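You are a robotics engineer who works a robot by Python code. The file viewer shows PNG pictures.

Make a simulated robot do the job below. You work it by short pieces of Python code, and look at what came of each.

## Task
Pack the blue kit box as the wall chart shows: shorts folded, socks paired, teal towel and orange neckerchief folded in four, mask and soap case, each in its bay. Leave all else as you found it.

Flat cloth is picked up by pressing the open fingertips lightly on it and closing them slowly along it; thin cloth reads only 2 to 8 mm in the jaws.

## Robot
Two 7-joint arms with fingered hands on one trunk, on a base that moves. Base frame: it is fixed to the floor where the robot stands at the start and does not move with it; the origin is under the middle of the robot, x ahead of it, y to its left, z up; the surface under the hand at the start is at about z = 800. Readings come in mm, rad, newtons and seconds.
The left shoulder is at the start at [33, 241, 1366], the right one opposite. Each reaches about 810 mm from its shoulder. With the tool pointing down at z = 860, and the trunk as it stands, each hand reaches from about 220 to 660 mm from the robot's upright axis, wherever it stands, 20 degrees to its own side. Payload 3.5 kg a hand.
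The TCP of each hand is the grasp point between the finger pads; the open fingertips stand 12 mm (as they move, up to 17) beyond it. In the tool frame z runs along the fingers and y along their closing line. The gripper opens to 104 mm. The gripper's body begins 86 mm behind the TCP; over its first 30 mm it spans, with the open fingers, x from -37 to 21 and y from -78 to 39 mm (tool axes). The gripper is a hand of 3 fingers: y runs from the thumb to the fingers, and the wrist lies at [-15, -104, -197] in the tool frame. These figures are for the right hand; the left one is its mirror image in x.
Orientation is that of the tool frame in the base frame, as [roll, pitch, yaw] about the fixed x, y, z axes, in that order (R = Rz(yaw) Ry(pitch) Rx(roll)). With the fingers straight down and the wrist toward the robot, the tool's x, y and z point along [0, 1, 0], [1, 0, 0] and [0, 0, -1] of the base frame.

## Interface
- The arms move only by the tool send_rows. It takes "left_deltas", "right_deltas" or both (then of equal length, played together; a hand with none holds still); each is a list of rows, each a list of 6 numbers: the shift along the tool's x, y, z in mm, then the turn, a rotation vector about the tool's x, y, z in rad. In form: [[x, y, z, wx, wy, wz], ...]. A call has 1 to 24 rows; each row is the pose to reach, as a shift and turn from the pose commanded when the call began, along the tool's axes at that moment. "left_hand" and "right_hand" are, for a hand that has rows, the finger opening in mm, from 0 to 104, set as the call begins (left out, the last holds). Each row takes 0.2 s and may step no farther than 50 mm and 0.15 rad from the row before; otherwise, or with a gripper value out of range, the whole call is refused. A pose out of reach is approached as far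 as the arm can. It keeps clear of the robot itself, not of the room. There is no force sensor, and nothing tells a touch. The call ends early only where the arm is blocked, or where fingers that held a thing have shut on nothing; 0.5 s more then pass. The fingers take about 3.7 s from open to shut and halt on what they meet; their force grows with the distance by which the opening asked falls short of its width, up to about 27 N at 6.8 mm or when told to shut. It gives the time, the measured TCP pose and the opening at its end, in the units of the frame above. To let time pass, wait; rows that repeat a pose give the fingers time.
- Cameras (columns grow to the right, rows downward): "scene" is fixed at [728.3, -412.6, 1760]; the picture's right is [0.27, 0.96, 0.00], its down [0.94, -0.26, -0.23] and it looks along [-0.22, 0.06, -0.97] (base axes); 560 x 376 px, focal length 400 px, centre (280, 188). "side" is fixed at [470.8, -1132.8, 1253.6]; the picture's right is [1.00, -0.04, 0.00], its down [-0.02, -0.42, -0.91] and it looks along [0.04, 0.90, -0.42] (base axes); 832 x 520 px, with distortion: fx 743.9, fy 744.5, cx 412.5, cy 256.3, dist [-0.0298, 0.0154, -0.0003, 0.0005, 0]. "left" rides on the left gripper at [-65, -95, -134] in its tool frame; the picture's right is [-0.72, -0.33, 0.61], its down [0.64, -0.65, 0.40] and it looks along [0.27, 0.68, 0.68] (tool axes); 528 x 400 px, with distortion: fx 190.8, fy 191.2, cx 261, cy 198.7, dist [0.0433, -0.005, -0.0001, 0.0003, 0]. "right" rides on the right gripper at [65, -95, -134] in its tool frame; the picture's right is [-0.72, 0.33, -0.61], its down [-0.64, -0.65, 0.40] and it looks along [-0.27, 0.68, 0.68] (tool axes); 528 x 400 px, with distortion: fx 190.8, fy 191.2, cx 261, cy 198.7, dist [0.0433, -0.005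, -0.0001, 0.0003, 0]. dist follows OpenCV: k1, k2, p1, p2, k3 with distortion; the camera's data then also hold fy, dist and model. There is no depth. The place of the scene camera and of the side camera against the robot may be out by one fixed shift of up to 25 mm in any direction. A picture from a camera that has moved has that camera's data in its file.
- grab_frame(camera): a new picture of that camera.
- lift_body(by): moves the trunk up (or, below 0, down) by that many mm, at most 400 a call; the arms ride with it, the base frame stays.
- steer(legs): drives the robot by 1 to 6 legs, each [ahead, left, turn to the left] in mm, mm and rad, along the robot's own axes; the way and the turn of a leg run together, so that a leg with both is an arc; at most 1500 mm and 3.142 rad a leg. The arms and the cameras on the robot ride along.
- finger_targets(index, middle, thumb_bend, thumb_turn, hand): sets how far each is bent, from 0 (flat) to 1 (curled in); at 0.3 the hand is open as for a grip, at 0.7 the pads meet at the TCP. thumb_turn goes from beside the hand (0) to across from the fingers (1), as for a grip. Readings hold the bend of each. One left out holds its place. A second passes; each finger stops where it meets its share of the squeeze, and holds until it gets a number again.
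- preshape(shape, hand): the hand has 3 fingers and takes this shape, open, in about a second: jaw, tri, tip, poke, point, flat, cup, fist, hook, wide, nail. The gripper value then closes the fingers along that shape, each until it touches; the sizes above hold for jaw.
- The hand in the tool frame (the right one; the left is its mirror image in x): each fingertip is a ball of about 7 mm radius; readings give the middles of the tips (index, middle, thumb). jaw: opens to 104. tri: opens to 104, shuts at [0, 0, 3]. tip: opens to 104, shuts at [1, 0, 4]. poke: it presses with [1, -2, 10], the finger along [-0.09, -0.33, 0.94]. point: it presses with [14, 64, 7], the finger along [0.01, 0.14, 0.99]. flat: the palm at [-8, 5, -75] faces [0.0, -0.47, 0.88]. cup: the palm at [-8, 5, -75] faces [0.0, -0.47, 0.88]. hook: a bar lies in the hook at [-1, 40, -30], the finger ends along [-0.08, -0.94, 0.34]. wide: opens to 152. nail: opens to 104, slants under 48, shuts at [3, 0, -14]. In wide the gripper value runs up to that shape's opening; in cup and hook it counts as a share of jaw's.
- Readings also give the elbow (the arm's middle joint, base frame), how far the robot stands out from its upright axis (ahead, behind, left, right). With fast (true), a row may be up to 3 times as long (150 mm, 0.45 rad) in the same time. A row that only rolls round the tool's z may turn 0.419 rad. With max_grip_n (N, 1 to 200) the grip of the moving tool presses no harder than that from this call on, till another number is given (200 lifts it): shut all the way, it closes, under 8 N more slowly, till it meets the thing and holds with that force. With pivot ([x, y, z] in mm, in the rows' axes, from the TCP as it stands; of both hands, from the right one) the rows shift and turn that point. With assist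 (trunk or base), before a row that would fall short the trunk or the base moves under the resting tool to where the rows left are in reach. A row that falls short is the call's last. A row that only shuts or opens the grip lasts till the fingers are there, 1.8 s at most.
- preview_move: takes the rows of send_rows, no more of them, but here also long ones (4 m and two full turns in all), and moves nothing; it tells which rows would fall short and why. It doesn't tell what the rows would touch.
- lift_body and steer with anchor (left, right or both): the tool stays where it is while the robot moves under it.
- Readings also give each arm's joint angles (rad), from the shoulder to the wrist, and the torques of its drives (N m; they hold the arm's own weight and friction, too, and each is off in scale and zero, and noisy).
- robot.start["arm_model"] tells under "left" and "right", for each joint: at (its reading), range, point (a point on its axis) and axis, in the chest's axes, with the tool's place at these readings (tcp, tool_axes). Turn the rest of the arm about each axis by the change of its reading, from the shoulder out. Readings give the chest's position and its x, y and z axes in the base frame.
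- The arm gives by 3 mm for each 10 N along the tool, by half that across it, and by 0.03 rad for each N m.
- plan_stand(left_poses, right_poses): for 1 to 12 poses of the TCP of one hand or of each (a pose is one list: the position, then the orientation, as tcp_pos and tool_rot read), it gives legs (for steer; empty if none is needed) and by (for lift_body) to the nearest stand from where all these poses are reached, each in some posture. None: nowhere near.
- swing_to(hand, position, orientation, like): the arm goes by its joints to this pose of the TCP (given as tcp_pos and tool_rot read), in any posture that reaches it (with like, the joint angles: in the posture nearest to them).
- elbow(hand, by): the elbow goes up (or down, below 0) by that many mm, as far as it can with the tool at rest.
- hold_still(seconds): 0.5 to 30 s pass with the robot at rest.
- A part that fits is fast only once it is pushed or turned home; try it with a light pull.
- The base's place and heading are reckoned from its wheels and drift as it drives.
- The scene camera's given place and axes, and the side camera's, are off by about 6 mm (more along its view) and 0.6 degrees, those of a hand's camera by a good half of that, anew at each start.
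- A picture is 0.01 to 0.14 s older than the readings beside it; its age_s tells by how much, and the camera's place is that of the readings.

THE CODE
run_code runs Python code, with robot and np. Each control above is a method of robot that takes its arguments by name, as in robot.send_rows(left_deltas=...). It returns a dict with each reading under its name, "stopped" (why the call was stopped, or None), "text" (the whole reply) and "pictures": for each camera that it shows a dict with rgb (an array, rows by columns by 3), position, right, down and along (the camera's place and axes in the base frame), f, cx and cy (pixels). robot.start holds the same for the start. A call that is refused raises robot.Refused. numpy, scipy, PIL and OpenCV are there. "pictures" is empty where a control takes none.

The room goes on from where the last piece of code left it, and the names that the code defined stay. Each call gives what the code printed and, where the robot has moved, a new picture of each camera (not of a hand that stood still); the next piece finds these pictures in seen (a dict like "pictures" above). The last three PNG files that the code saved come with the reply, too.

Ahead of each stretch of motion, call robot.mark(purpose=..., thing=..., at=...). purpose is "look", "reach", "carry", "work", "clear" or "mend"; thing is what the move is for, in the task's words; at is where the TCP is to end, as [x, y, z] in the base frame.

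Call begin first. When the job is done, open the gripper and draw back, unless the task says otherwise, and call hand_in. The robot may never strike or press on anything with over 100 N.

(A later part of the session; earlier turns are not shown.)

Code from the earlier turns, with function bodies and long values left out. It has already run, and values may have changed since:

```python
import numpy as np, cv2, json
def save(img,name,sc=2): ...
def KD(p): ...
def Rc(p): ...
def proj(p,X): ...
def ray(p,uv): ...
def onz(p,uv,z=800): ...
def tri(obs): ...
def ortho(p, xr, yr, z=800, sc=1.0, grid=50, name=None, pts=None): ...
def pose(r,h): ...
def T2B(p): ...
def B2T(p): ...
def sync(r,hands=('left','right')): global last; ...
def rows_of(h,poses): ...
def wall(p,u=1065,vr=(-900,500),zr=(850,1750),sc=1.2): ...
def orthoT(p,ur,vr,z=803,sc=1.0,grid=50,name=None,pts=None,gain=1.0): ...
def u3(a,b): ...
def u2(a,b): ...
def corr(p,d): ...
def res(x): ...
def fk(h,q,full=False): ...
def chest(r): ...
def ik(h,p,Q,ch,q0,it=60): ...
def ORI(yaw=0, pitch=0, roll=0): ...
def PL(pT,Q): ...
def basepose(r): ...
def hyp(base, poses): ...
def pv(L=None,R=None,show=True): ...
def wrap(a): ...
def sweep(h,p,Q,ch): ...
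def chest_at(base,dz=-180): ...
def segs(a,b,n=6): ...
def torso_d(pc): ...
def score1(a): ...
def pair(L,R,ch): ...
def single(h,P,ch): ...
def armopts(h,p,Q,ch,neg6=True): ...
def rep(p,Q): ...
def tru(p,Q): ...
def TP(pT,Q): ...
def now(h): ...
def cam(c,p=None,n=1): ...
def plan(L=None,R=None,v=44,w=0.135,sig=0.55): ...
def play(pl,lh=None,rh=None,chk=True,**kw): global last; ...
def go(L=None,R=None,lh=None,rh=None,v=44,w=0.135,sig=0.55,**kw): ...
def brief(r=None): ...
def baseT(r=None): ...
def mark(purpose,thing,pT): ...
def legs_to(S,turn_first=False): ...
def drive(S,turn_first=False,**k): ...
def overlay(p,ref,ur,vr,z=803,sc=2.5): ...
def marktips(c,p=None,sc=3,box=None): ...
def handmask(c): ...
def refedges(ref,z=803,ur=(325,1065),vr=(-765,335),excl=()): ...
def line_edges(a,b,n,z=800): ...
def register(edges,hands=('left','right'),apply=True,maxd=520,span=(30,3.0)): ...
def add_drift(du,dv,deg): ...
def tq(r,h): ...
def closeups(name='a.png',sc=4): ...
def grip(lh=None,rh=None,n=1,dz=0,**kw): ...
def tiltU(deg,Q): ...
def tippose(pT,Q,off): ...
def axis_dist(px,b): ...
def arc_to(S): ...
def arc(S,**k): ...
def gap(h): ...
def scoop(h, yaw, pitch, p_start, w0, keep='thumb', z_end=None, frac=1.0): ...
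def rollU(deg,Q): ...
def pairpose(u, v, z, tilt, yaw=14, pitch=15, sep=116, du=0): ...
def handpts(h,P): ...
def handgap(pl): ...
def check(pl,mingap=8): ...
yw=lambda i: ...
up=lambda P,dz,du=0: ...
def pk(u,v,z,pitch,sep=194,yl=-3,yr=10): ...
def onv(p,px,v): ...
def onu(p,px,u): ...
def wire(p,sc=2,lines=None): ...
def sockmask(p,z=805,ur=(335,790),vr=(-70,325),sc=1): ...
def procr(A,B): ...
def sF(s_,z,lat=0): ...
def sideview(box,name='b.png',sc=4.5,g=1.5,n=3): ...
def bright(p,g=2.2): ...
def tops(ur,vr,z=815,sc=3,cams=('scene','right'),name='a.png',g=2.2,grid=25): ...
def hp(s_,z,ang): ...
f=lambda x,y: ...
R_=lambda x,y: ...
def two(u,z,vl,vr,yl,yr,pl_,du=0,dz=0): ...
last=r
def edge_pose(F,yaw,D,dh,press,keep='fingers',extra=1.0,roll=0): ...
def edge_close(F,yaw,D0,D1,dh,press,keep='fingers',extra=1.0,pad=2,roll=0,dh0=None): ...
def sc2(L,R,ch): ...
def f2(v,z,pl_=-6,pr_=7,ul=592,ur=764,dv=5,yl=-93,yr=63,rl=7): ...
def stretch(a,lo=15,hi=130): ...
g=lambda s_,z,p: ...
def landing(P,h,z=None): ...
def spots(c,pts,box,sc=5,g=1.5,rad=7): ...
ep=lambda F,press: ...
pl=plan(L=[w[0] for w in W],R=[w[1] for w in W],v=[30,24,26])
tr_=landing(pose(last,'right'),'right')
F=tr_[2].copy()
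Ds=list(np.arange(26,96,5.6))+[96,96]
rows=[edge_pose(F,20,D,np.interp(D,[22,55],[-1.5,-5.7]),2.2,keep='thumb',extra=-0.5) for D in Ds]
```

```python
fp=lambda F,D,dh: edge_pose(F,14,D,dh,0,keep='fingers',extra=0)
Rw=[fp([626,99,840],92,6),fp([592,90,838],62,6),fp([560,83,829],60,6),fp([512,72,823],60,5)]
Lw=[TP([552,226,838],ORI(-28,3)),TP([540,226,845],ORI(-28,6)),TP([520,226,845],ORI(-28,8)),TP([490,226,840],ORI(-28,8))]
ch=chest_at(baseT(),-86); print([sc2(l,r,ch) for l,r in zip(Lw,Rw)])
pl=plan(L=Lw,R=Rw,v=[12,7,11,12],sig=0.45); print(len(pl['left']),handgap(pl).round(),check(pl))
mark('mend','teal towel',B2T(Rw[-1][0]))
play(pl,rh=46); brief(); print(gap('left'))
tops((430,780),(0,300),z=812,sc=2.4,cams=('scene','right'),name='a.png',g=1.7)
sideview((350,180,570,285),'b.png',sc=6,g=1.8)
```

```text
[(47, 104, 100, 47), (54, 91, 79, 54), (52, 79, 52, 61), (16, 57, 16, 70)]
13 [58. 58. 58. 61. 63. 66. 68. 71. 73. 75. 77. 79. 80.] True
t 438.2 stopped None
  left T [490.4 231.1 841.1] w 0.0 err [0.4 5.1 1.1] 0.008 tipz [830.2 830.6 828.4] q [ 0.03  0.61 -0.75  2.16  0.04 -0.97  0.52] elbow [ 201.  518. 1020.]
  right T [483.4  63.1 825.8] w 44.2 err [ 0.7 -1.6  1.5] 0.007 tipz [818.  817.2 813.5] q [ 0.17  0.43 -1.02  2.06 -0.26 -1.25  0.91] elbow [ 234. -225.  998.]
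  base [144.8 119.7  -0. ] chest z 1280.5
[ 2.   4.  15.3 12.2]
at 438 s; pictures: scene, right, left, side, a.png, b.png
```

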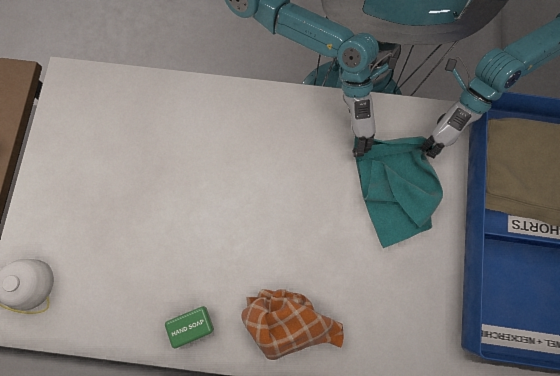

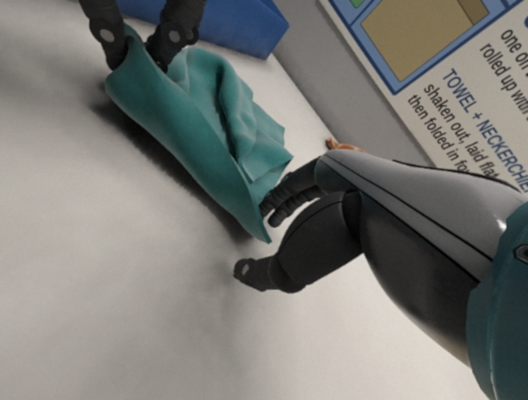

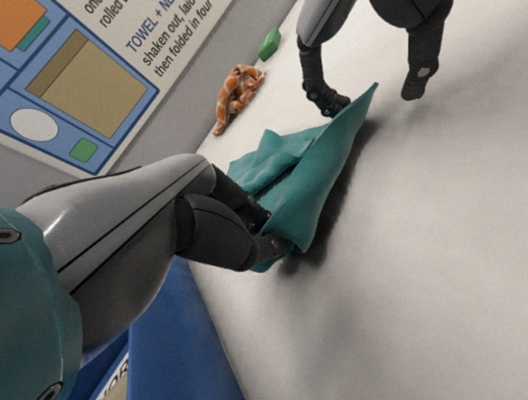

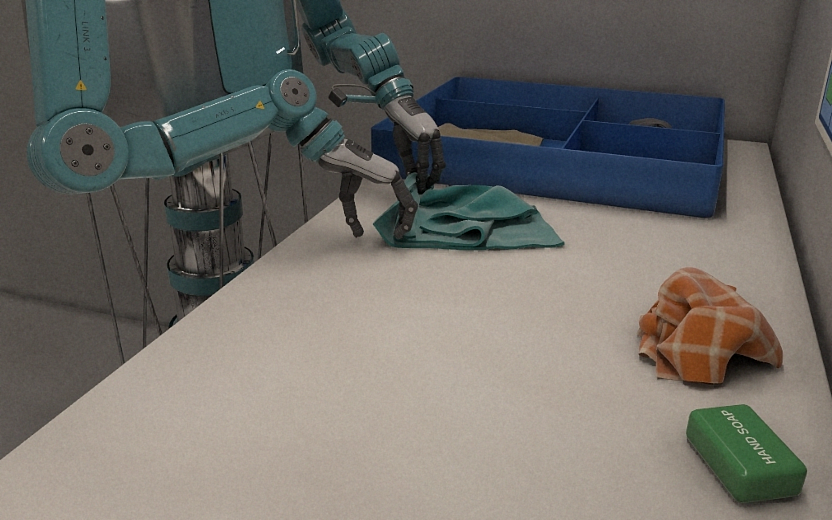

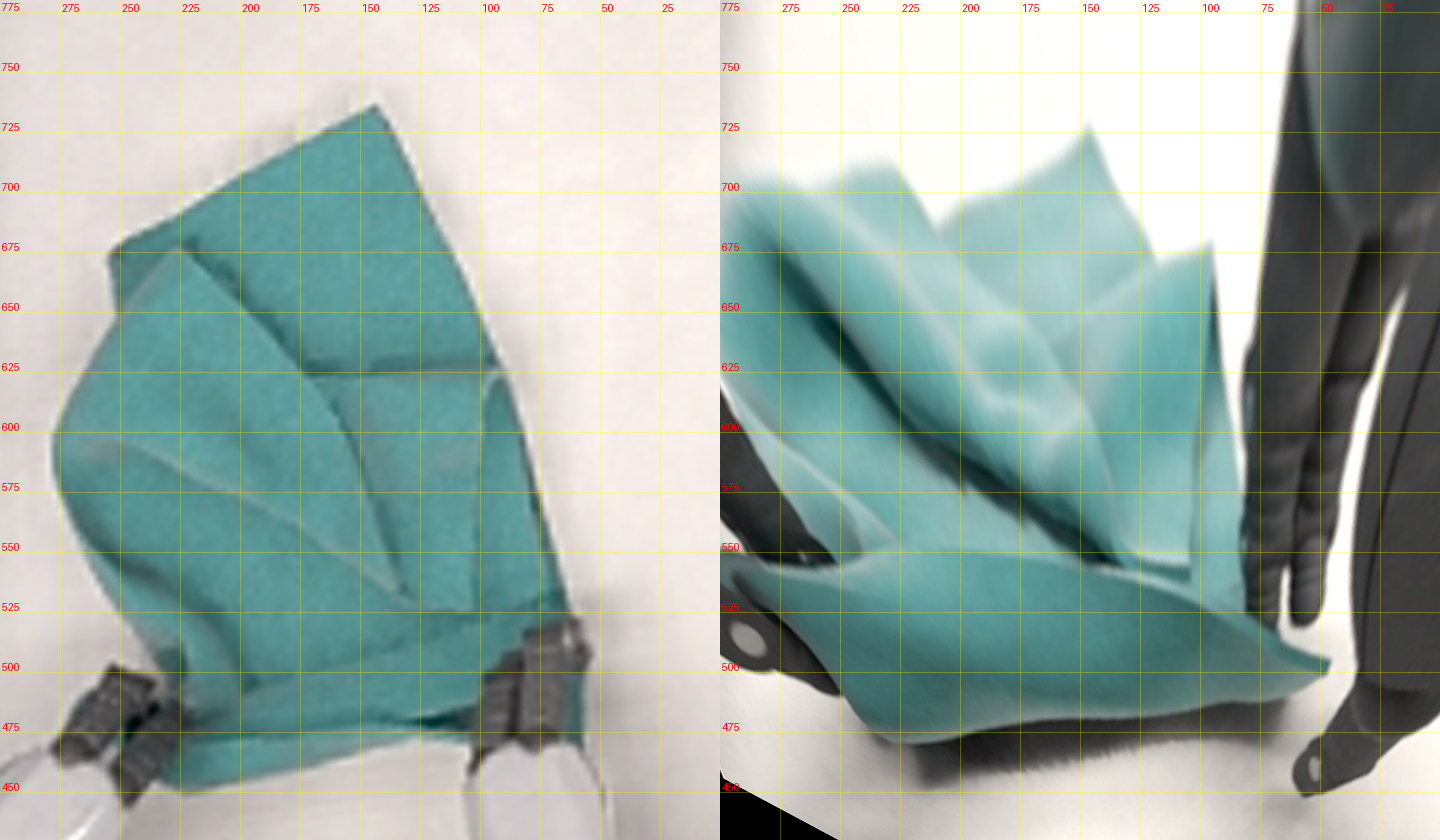

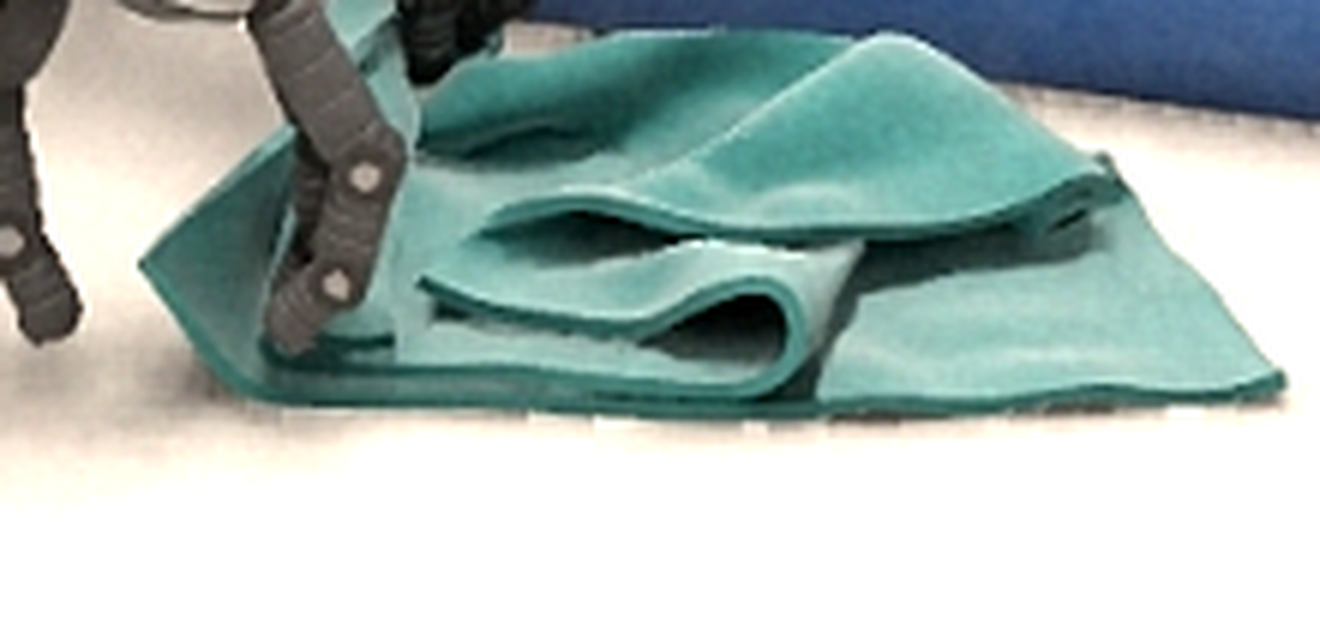

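```python
sync(last)
P,Q=now('right')
go(R=[TP(P+[4,0,22],Q),TP(P+[14,3,34],Q)],v=10); brief()
sideview((350,180,570,285),'b.png',sc=6,g=1.8)
tops((430,620),(20,280),z=815,sc=3,cams=('scene','left'),name='a.png',g=1.7)
```

```text
t 440.0 stopped None
  left T [490.5 231.  840.9] w 0.0 err [ 0.1 -0.1 -0.2] 0.002 tipz [830.  830.4 828.2] q [ 0.03  0.61 -0.75  2.16  0.04 -0.97  0.52] elbow [ 201.  518. 1020.]
  right T [497.6  65.2 858.8] w 45.1 err [ 0.3 -0.9 -1. ] 0.001 tipz [851.  850.2 846.1] q [ 0.22  0.41 -0.99  2.12 -0.19 -1.35  0.85] elbow [ 250. -219.  998.]
  base [144.8 119.7  -0. ] chest z 1280.4
at 440 s; pictures: scene, right, side, b.png, a.png
```

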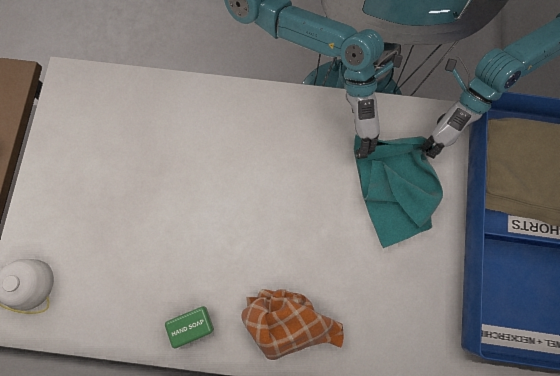

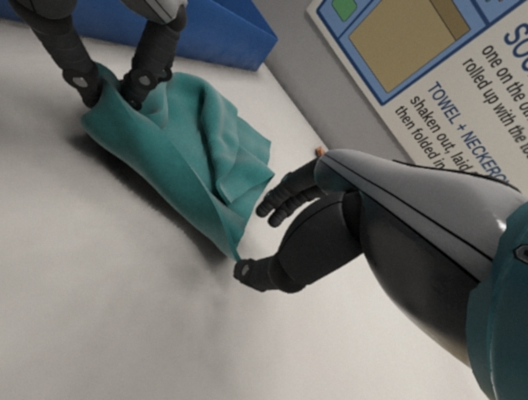

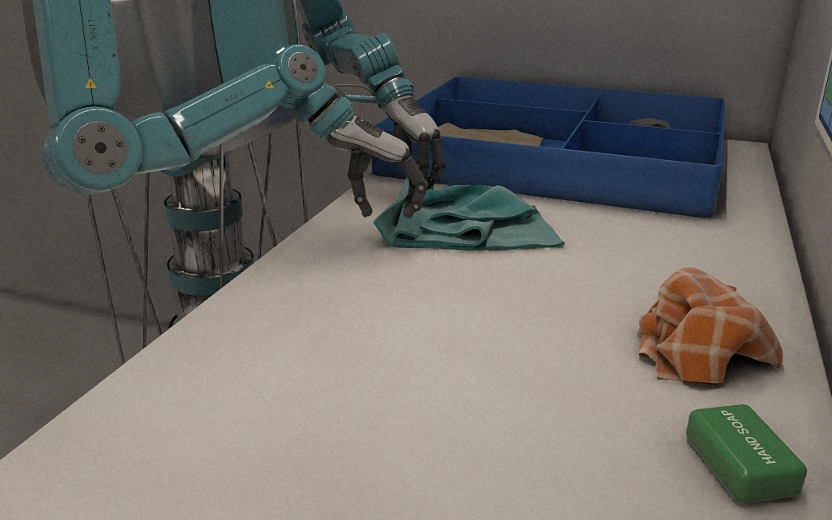

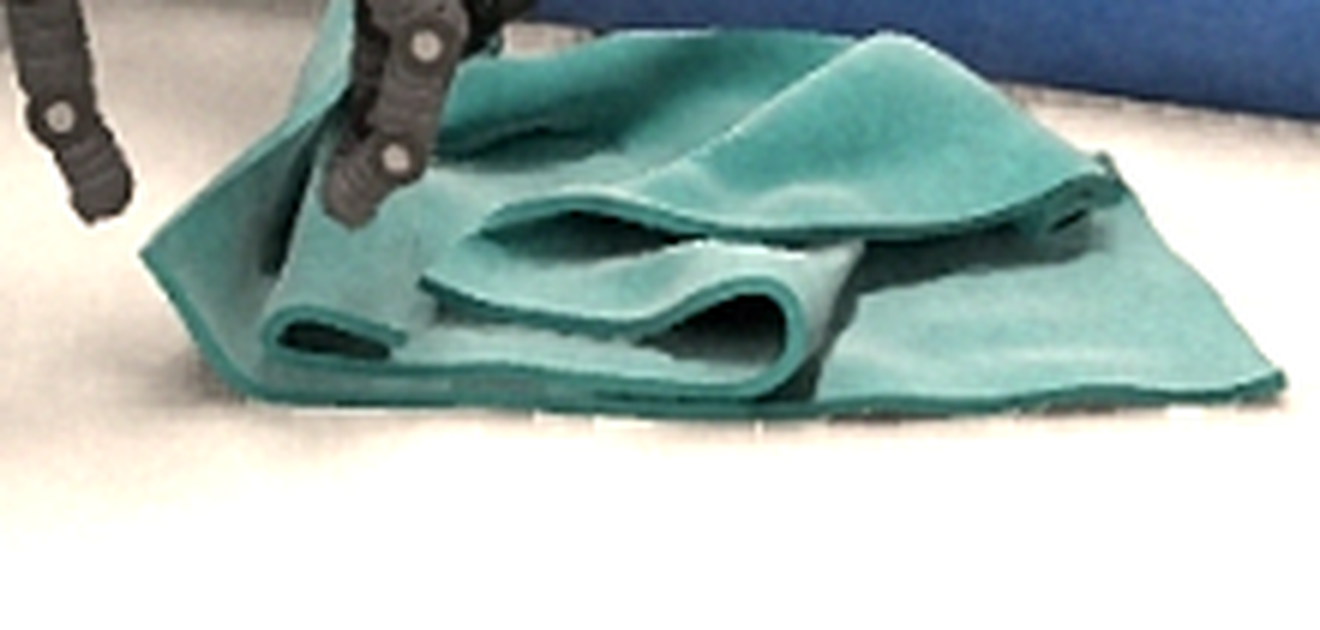

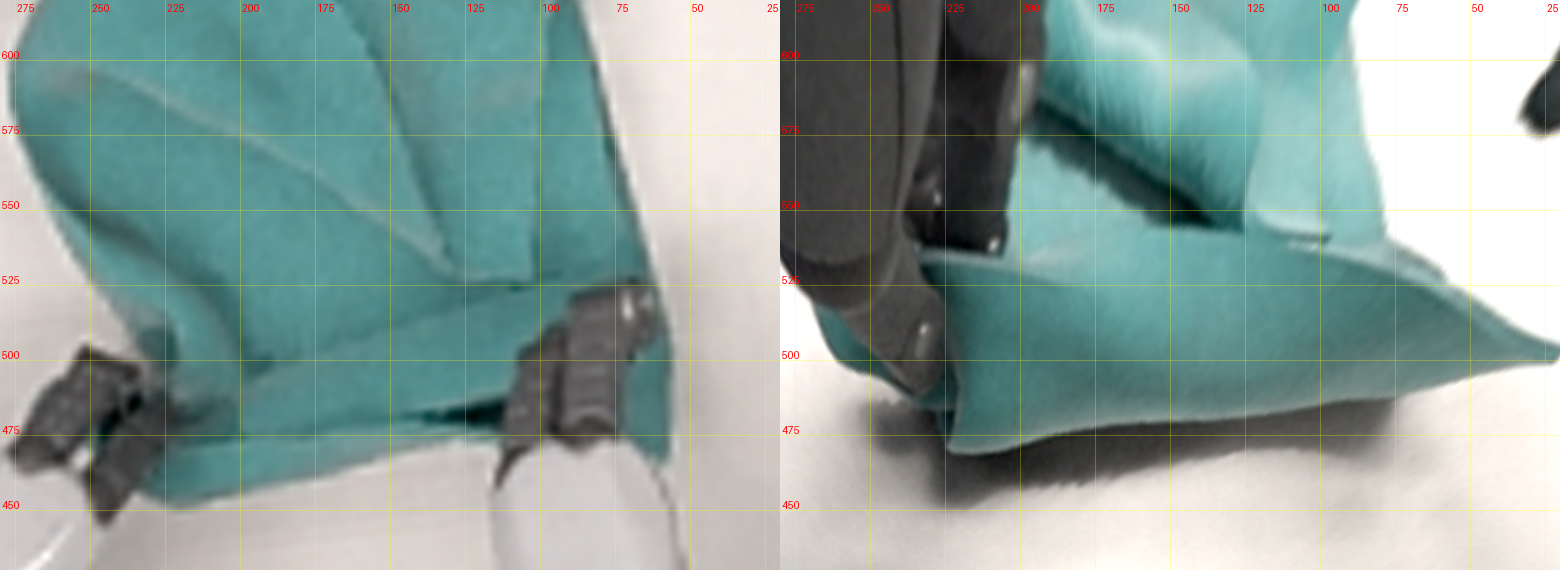

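```python
th=lambda z,D,dh: edge_pose([516,75,z],14,D,dh,2.5,keep='thumb',extra=0)
a=th(821.5,29,-6.5)
print(landing(a,'right').round())
pl=plan(R=[up(a,22),a],v=[5,7],sig=0.4); print(len(pl['right']),handgap(pl).round(),check(pl))
mark('mend','teal towel',B2T(a[0]))
play(pl,rh=15); brief(); print(landing(pose(last,'right'),'right').round(1))
sideview((350,180,570,285),'b.png',sc=6,g=1.8); closeups('a.png')
```

```text
[[556.  91. 809.]
 [561.  75. 807.]
 [501.  70. 823.]]
12 [84. 84. 84. 86. 87. 84. 77. 70. 66. 63. 61. 60.] True
t 442.7 stopped None
  left T [490.5 231.  840.9] w 0.0 err [ 0.  -0.1 -0.2] 0.002 tipz [830.  830.4 828.2] q [ 0.03  0.61 -0.75  2.16  0.04 -0.97  0.52] elbow [ 201.  518. 1020.]
  right T [531.3  78.4 820.1] w 14.1 err [ 1.  -0.2  1.4] 0.006 tipz [806.5 805.7 813.7] q [ 0.42  0.23 -0.9   1.76  0.15 -1.46  0.69] elbow [ 308. -168. 1003.]
  base [144.8 119.7  -0. ] chest z 1280.5
[[543.   86.6 813.5]
 [548.3  70.9 812.7]
 [515.2  74.7 820.7]]
at 443 s; pictures: scene, right, side, b.png, a.png
```

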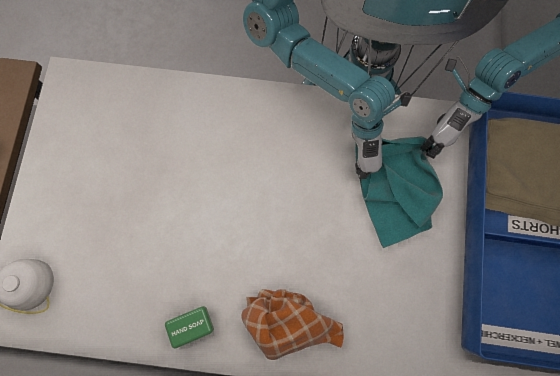

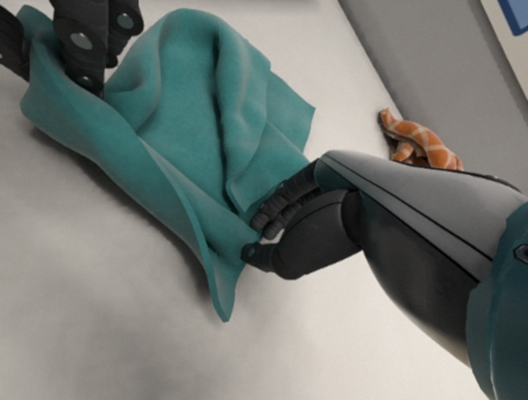

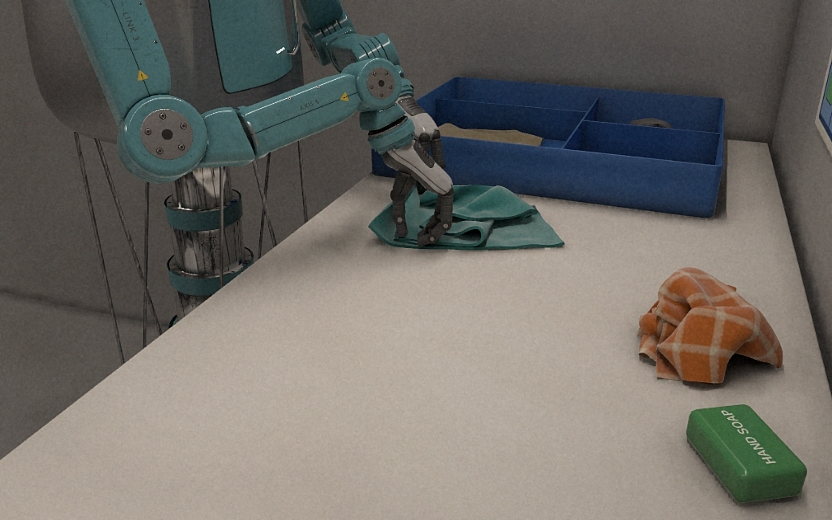

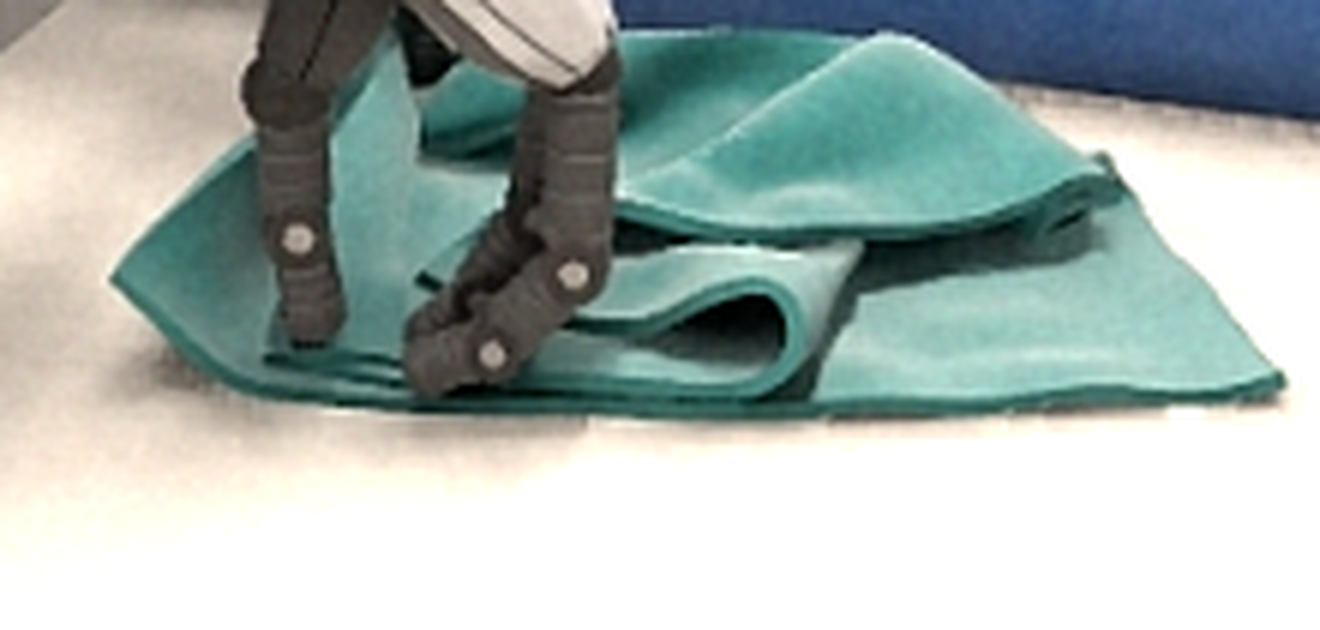

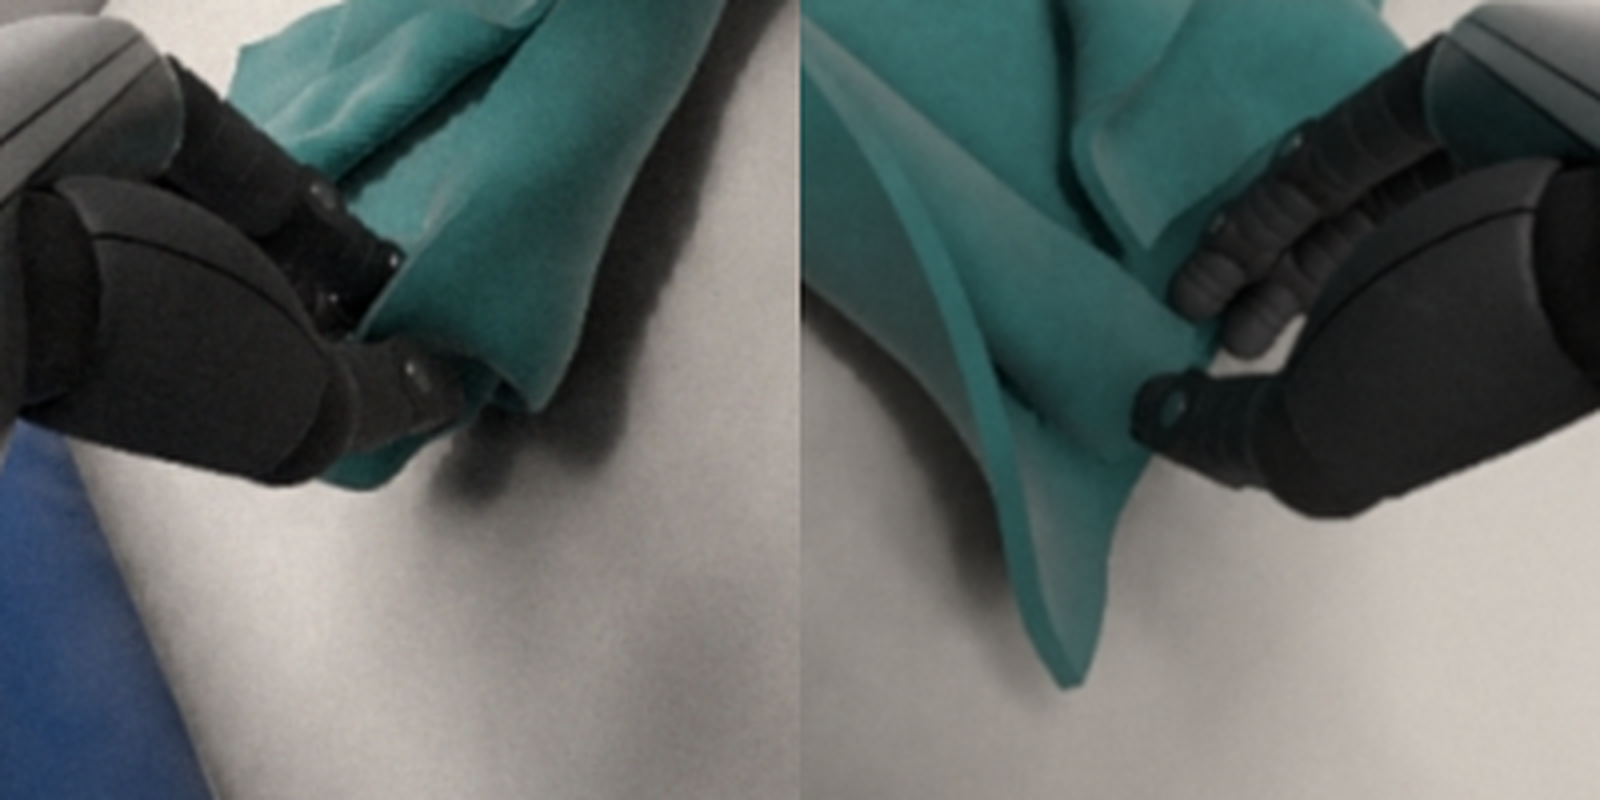

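```python
th=lambda z,D,dh: edge_pose([532,81,z],14,D,dh,2.5,keep='thumb',extra=0)
a=th(821.5,29,-6.5); P,Q=now('right')
go(R=[TP(P+[3,1,13],Q),up(a,11,-3),a],v=8,sig=0.3)
Ds=list(np.arange(34.6,104,5.6))+[104,104]
rows=[th(np.interp(D,[60,100],[821.3,818.5]),D,np.interp(D,[60,100],[-6.3,-3.5])) for D in Ds]
n=len(rows); Lr=[TP([490.5+66*min(1,(i+1)/(n-2)),231+8*min(1,(i+1)/(n-2)),841+14*min(1,(i+1)/(n-2))],ORI(-28,8+14*min(1,(i+1)/(n-2)))) for i in range(n)]
pl={'left':Lr,'right':rows}; print(handgap(pl).round())
play(pl,rh=90); brief()
sideview((370,180,620,285),'b.png',sc=5.5,g=1.8)
tops((460,760),(20,320),z=812,sc=2.5,cams=('scene','right'),name='a.png',g=1.7)
```

```text
[53. 56. 58. 60. 62. 64. 66. 68. 70. 72. 74. 76. 77. 77. 77.]
t 447.6 stopped None
  left T [556.4 238.1 854.3] w 0.0 err [-0.1 -0.9 -0.7] 0.002 tipz [845.4 844.6 839.9] q [ 0.05  0.62 -0.67  2.01  0.   -0.62  0.53] elbow [ 208.  520. 1022.]
  right T [582.7  93.3 817.7] w 91.2 err [ 0.2 -0.3  0.5] 0.005 tipz [804.3 804.5 809.9] q [ 0.45  0.22 -0.92  1.65  0.03 -1.24  0.73] elbow [ 315. -163. 1006.]
  base [144.8 119.7  -0. ] chest z 1280.9
at 448 s; pictures: scene, right, left, side, b.png, a.png
```

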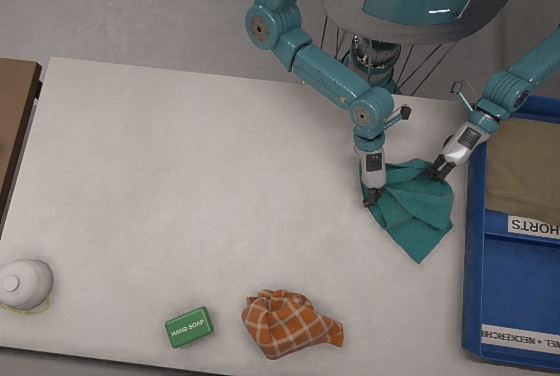

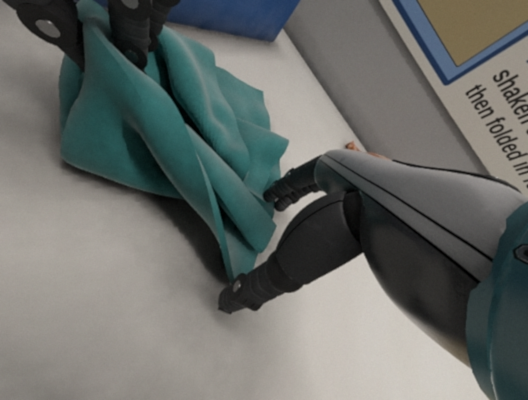

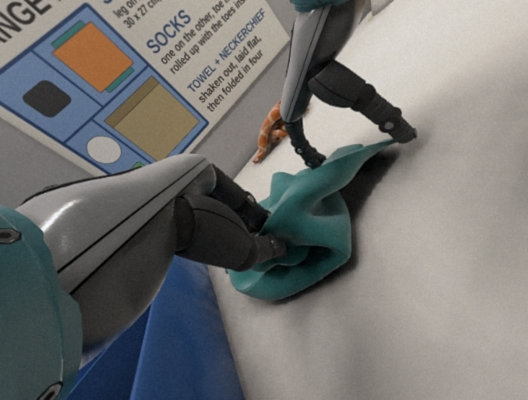

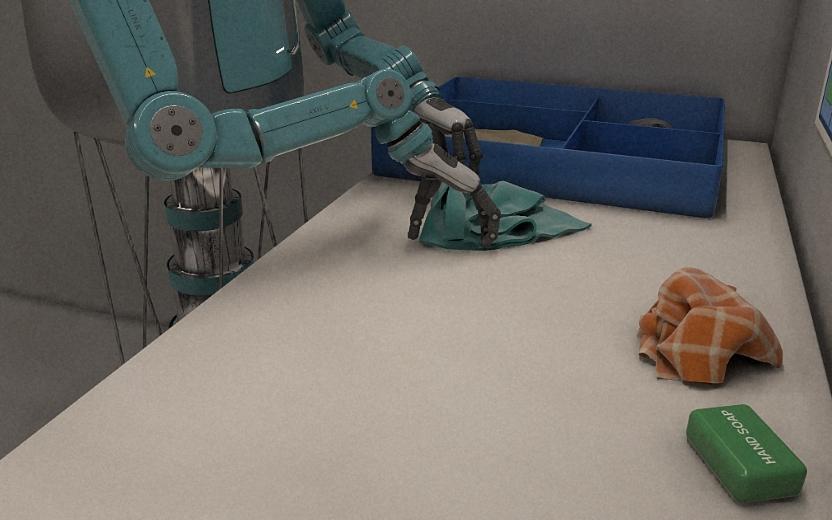

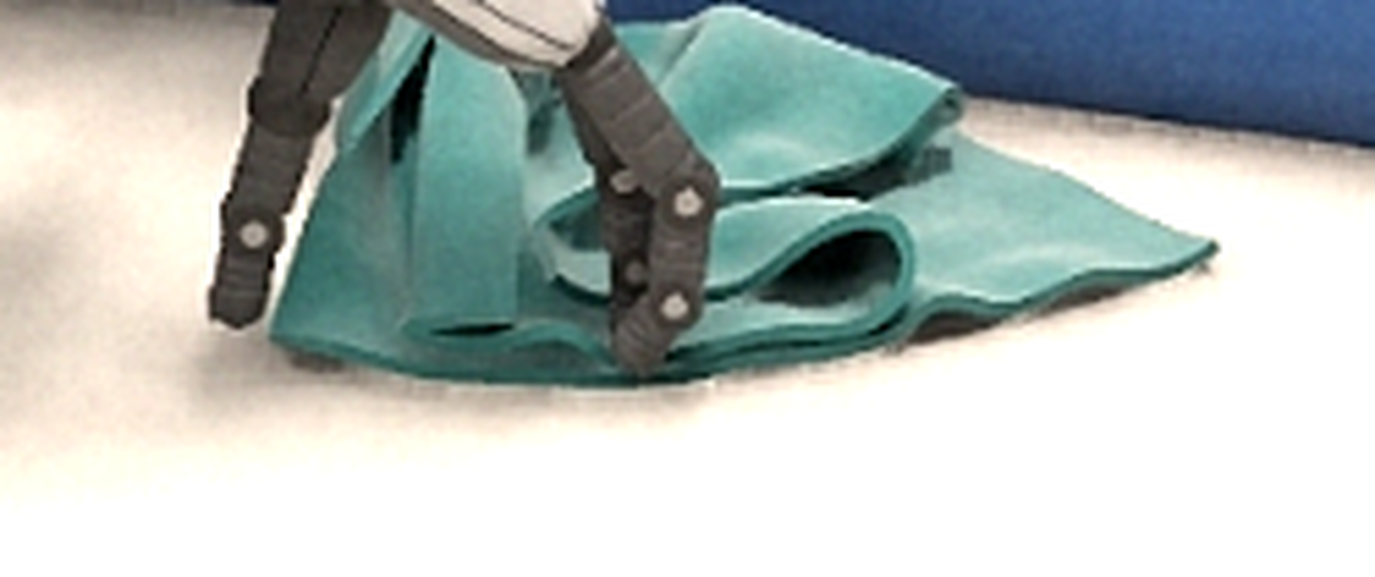

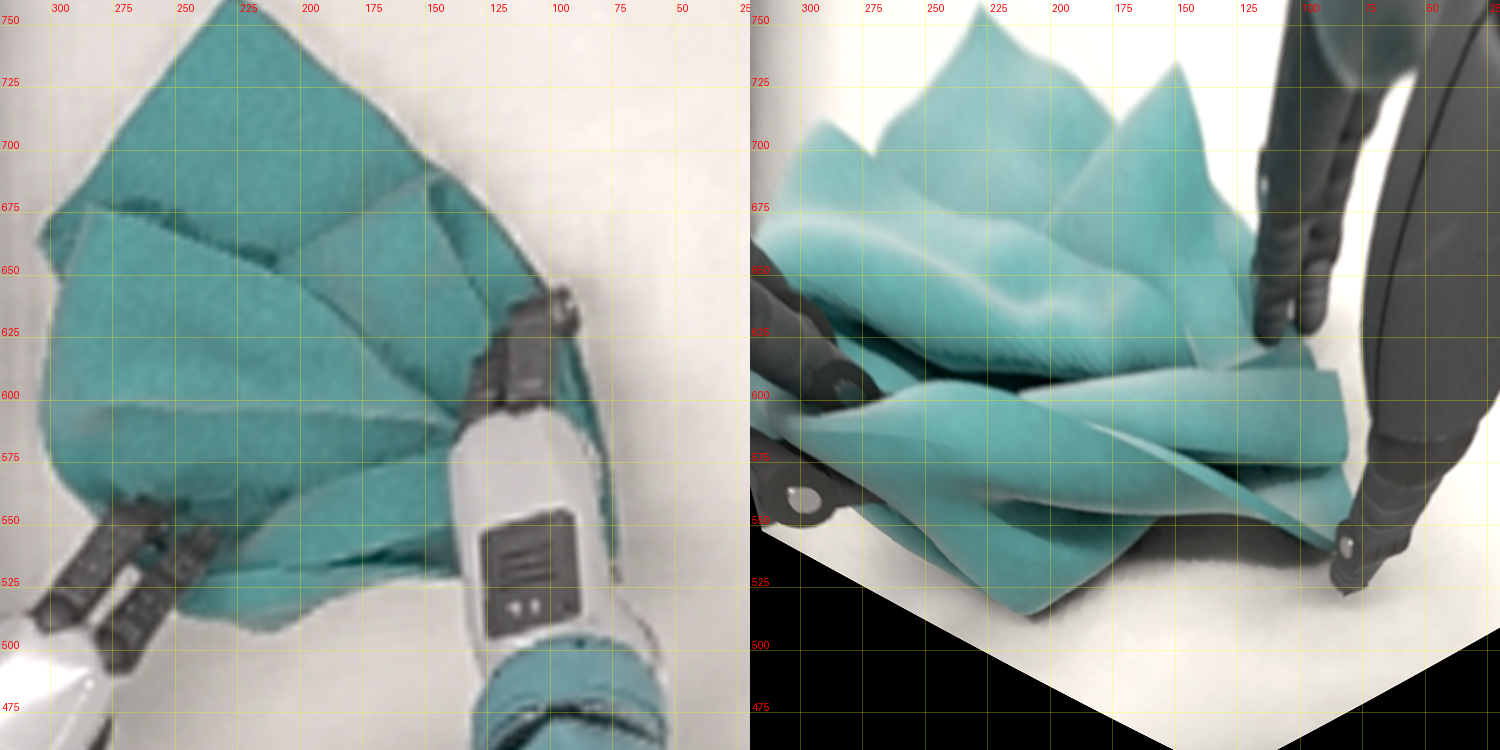

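```python
pl=plan(L=[TP([552,222,890],ORI(-35,28)),TP([556,205,916],ORI(-42,32))],v=12,w=0.08)
print(handgap(pl).round(),check(pl))
mark('mend','teal towel',[556,205,916])
play(pl); brief(); print(gap('left'))
sideview((370,130,620,275),'b.png',sc=5.5,g=1.8)
save(np.clip(cam('right',n=2)['rgb'][0:330,0:330]*1.6,0,255).astype(np.uint8),'a.png',3)
```

```text
[75. 73. 70. 68. 63. 59. 56. 55.] True
t 449.7 stopped None
  left T [555.8 204.8 915.6] w 0.0 err [-0.2 -0.2 -0.4] 0.004 tipz [907.4 908.  900.9] q [ 0.19  0.77 -0.79  2.08  0.18 -0.4   0.46] elbow [ 239.  555. 1052.]
  right T [583.2  93.2 817.7] w 90.2 err [ 0.6 -0.4  0.5] 0.006 tipz [804.2 805.5 810. ] q [ 0.45  0.22 -0.92  1.65  0.04 -1.23  0.73] elbow [ 316. -162. 1007.]
  base [144.8 119.7  -0. ] chest z 1280.9
[ 2.4  5.  15.2 13.2]
at 450 s; pictures: scene, left, side, b.png, a.png
```

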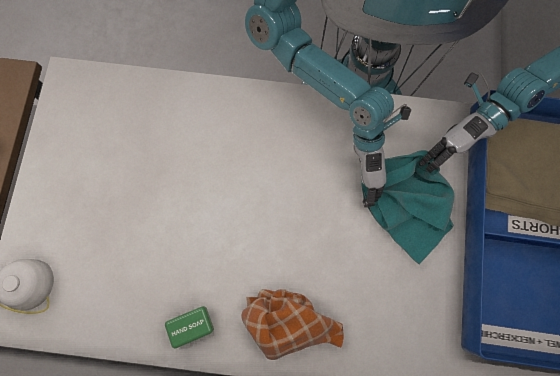

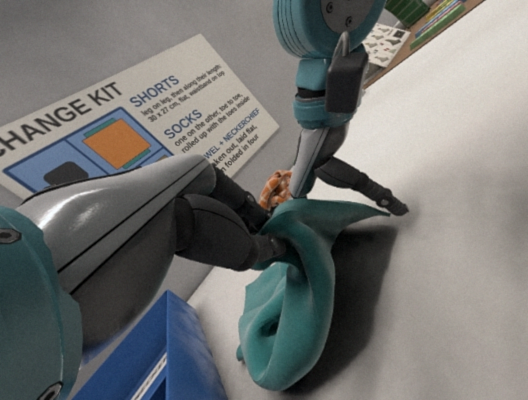

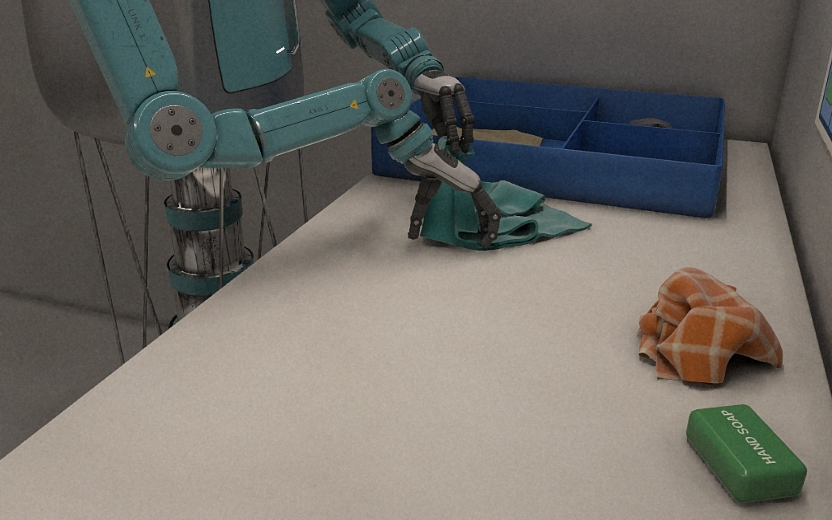

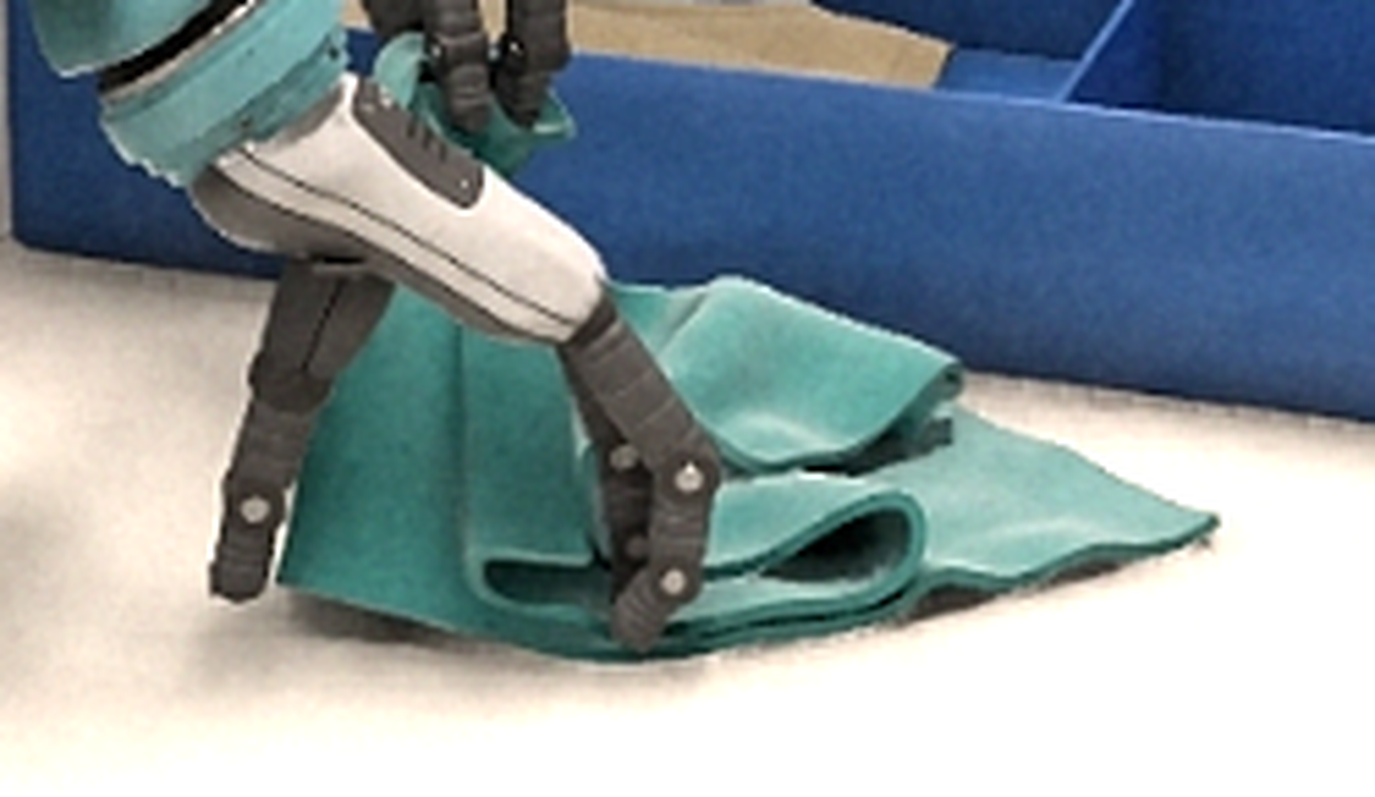

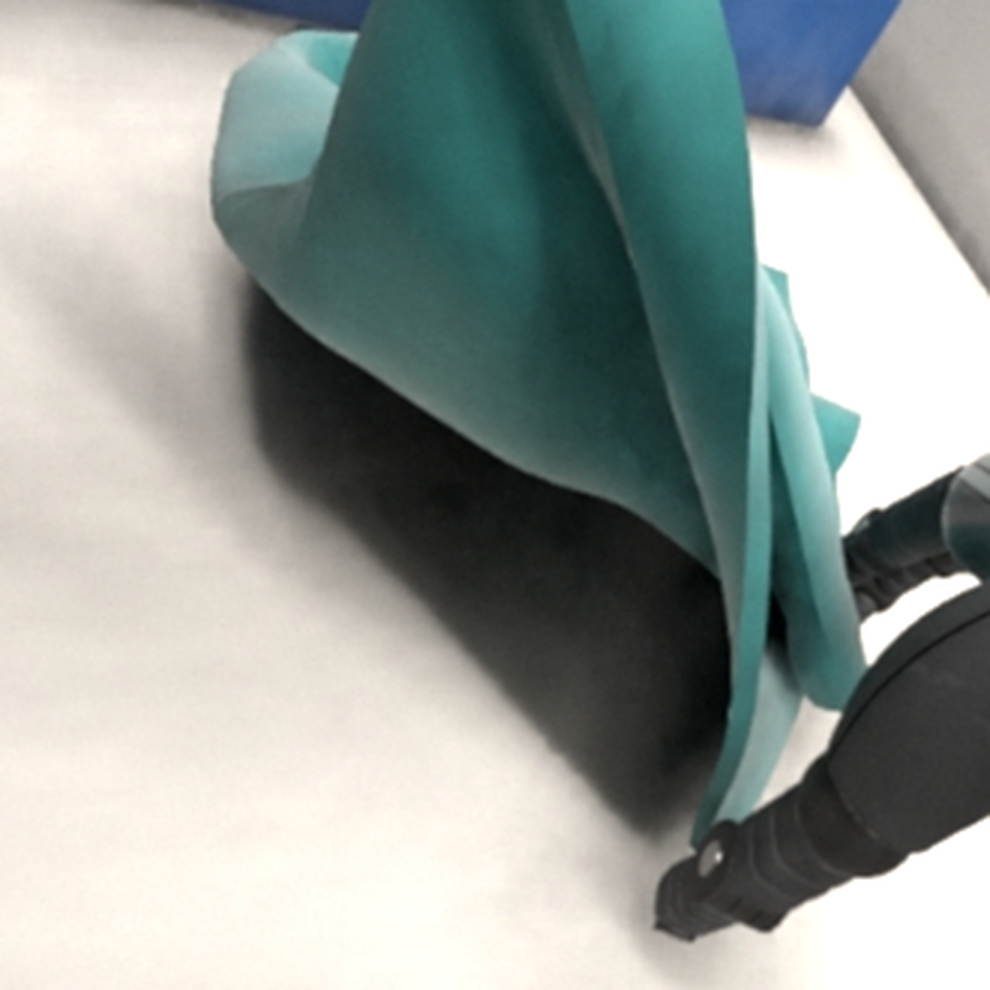

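```python
ps=cam('side',n=3); pr=cam('right',n=3); pL=cam('left',n=3); pc=cam('scene',n=3)
S=lambda x,y:[[370+(x+.5)/5.5-.5,130+(y+.5)/5.5-.5]]; Rr=lambda x,y:[[(x+.5)/3-.5,(y+.5)/3-.5]]
for n,a,b in [('D',(280,582),(697,846)),('loop',(474,572),(806,700)),('hem mid',(520,556),(845,710))]:
    X,e=tri([(ps,S(*a)),(pr,Rr(*b))]); print(n,B2T(X).round(),e)
for v in (85,95,105): print(v,onv(ps,S(590,560),v).round() if True else '')
print(landing(pose(last,'right'),'right').round(1))
save(np.clip(pL['rgb'][130:280,240:430]*1.7,0,255).astype(np.uint8),'a.png',6)
save(np.clip(pr['rgb'][120:320,190:330]*1.9,0,255).astype(np.uint8),'b.png',5)
```

```text
D [538.  86. 815.] [2.0, 2.0]
loop [589.  90. 823.] [0.4, 0.4]
hem mid [599.  82. 829.] [4.7, 4.7]
85 [621.  85. 832.]
95 [618.  95. 828.]
105 [615. 105. 824.]
[[632.6 111.4 811.2]
 [636.3  94.5 812.5]
 [531.7  80.5 817. ]]
at 450 s; pictures: a.png, b.png
```

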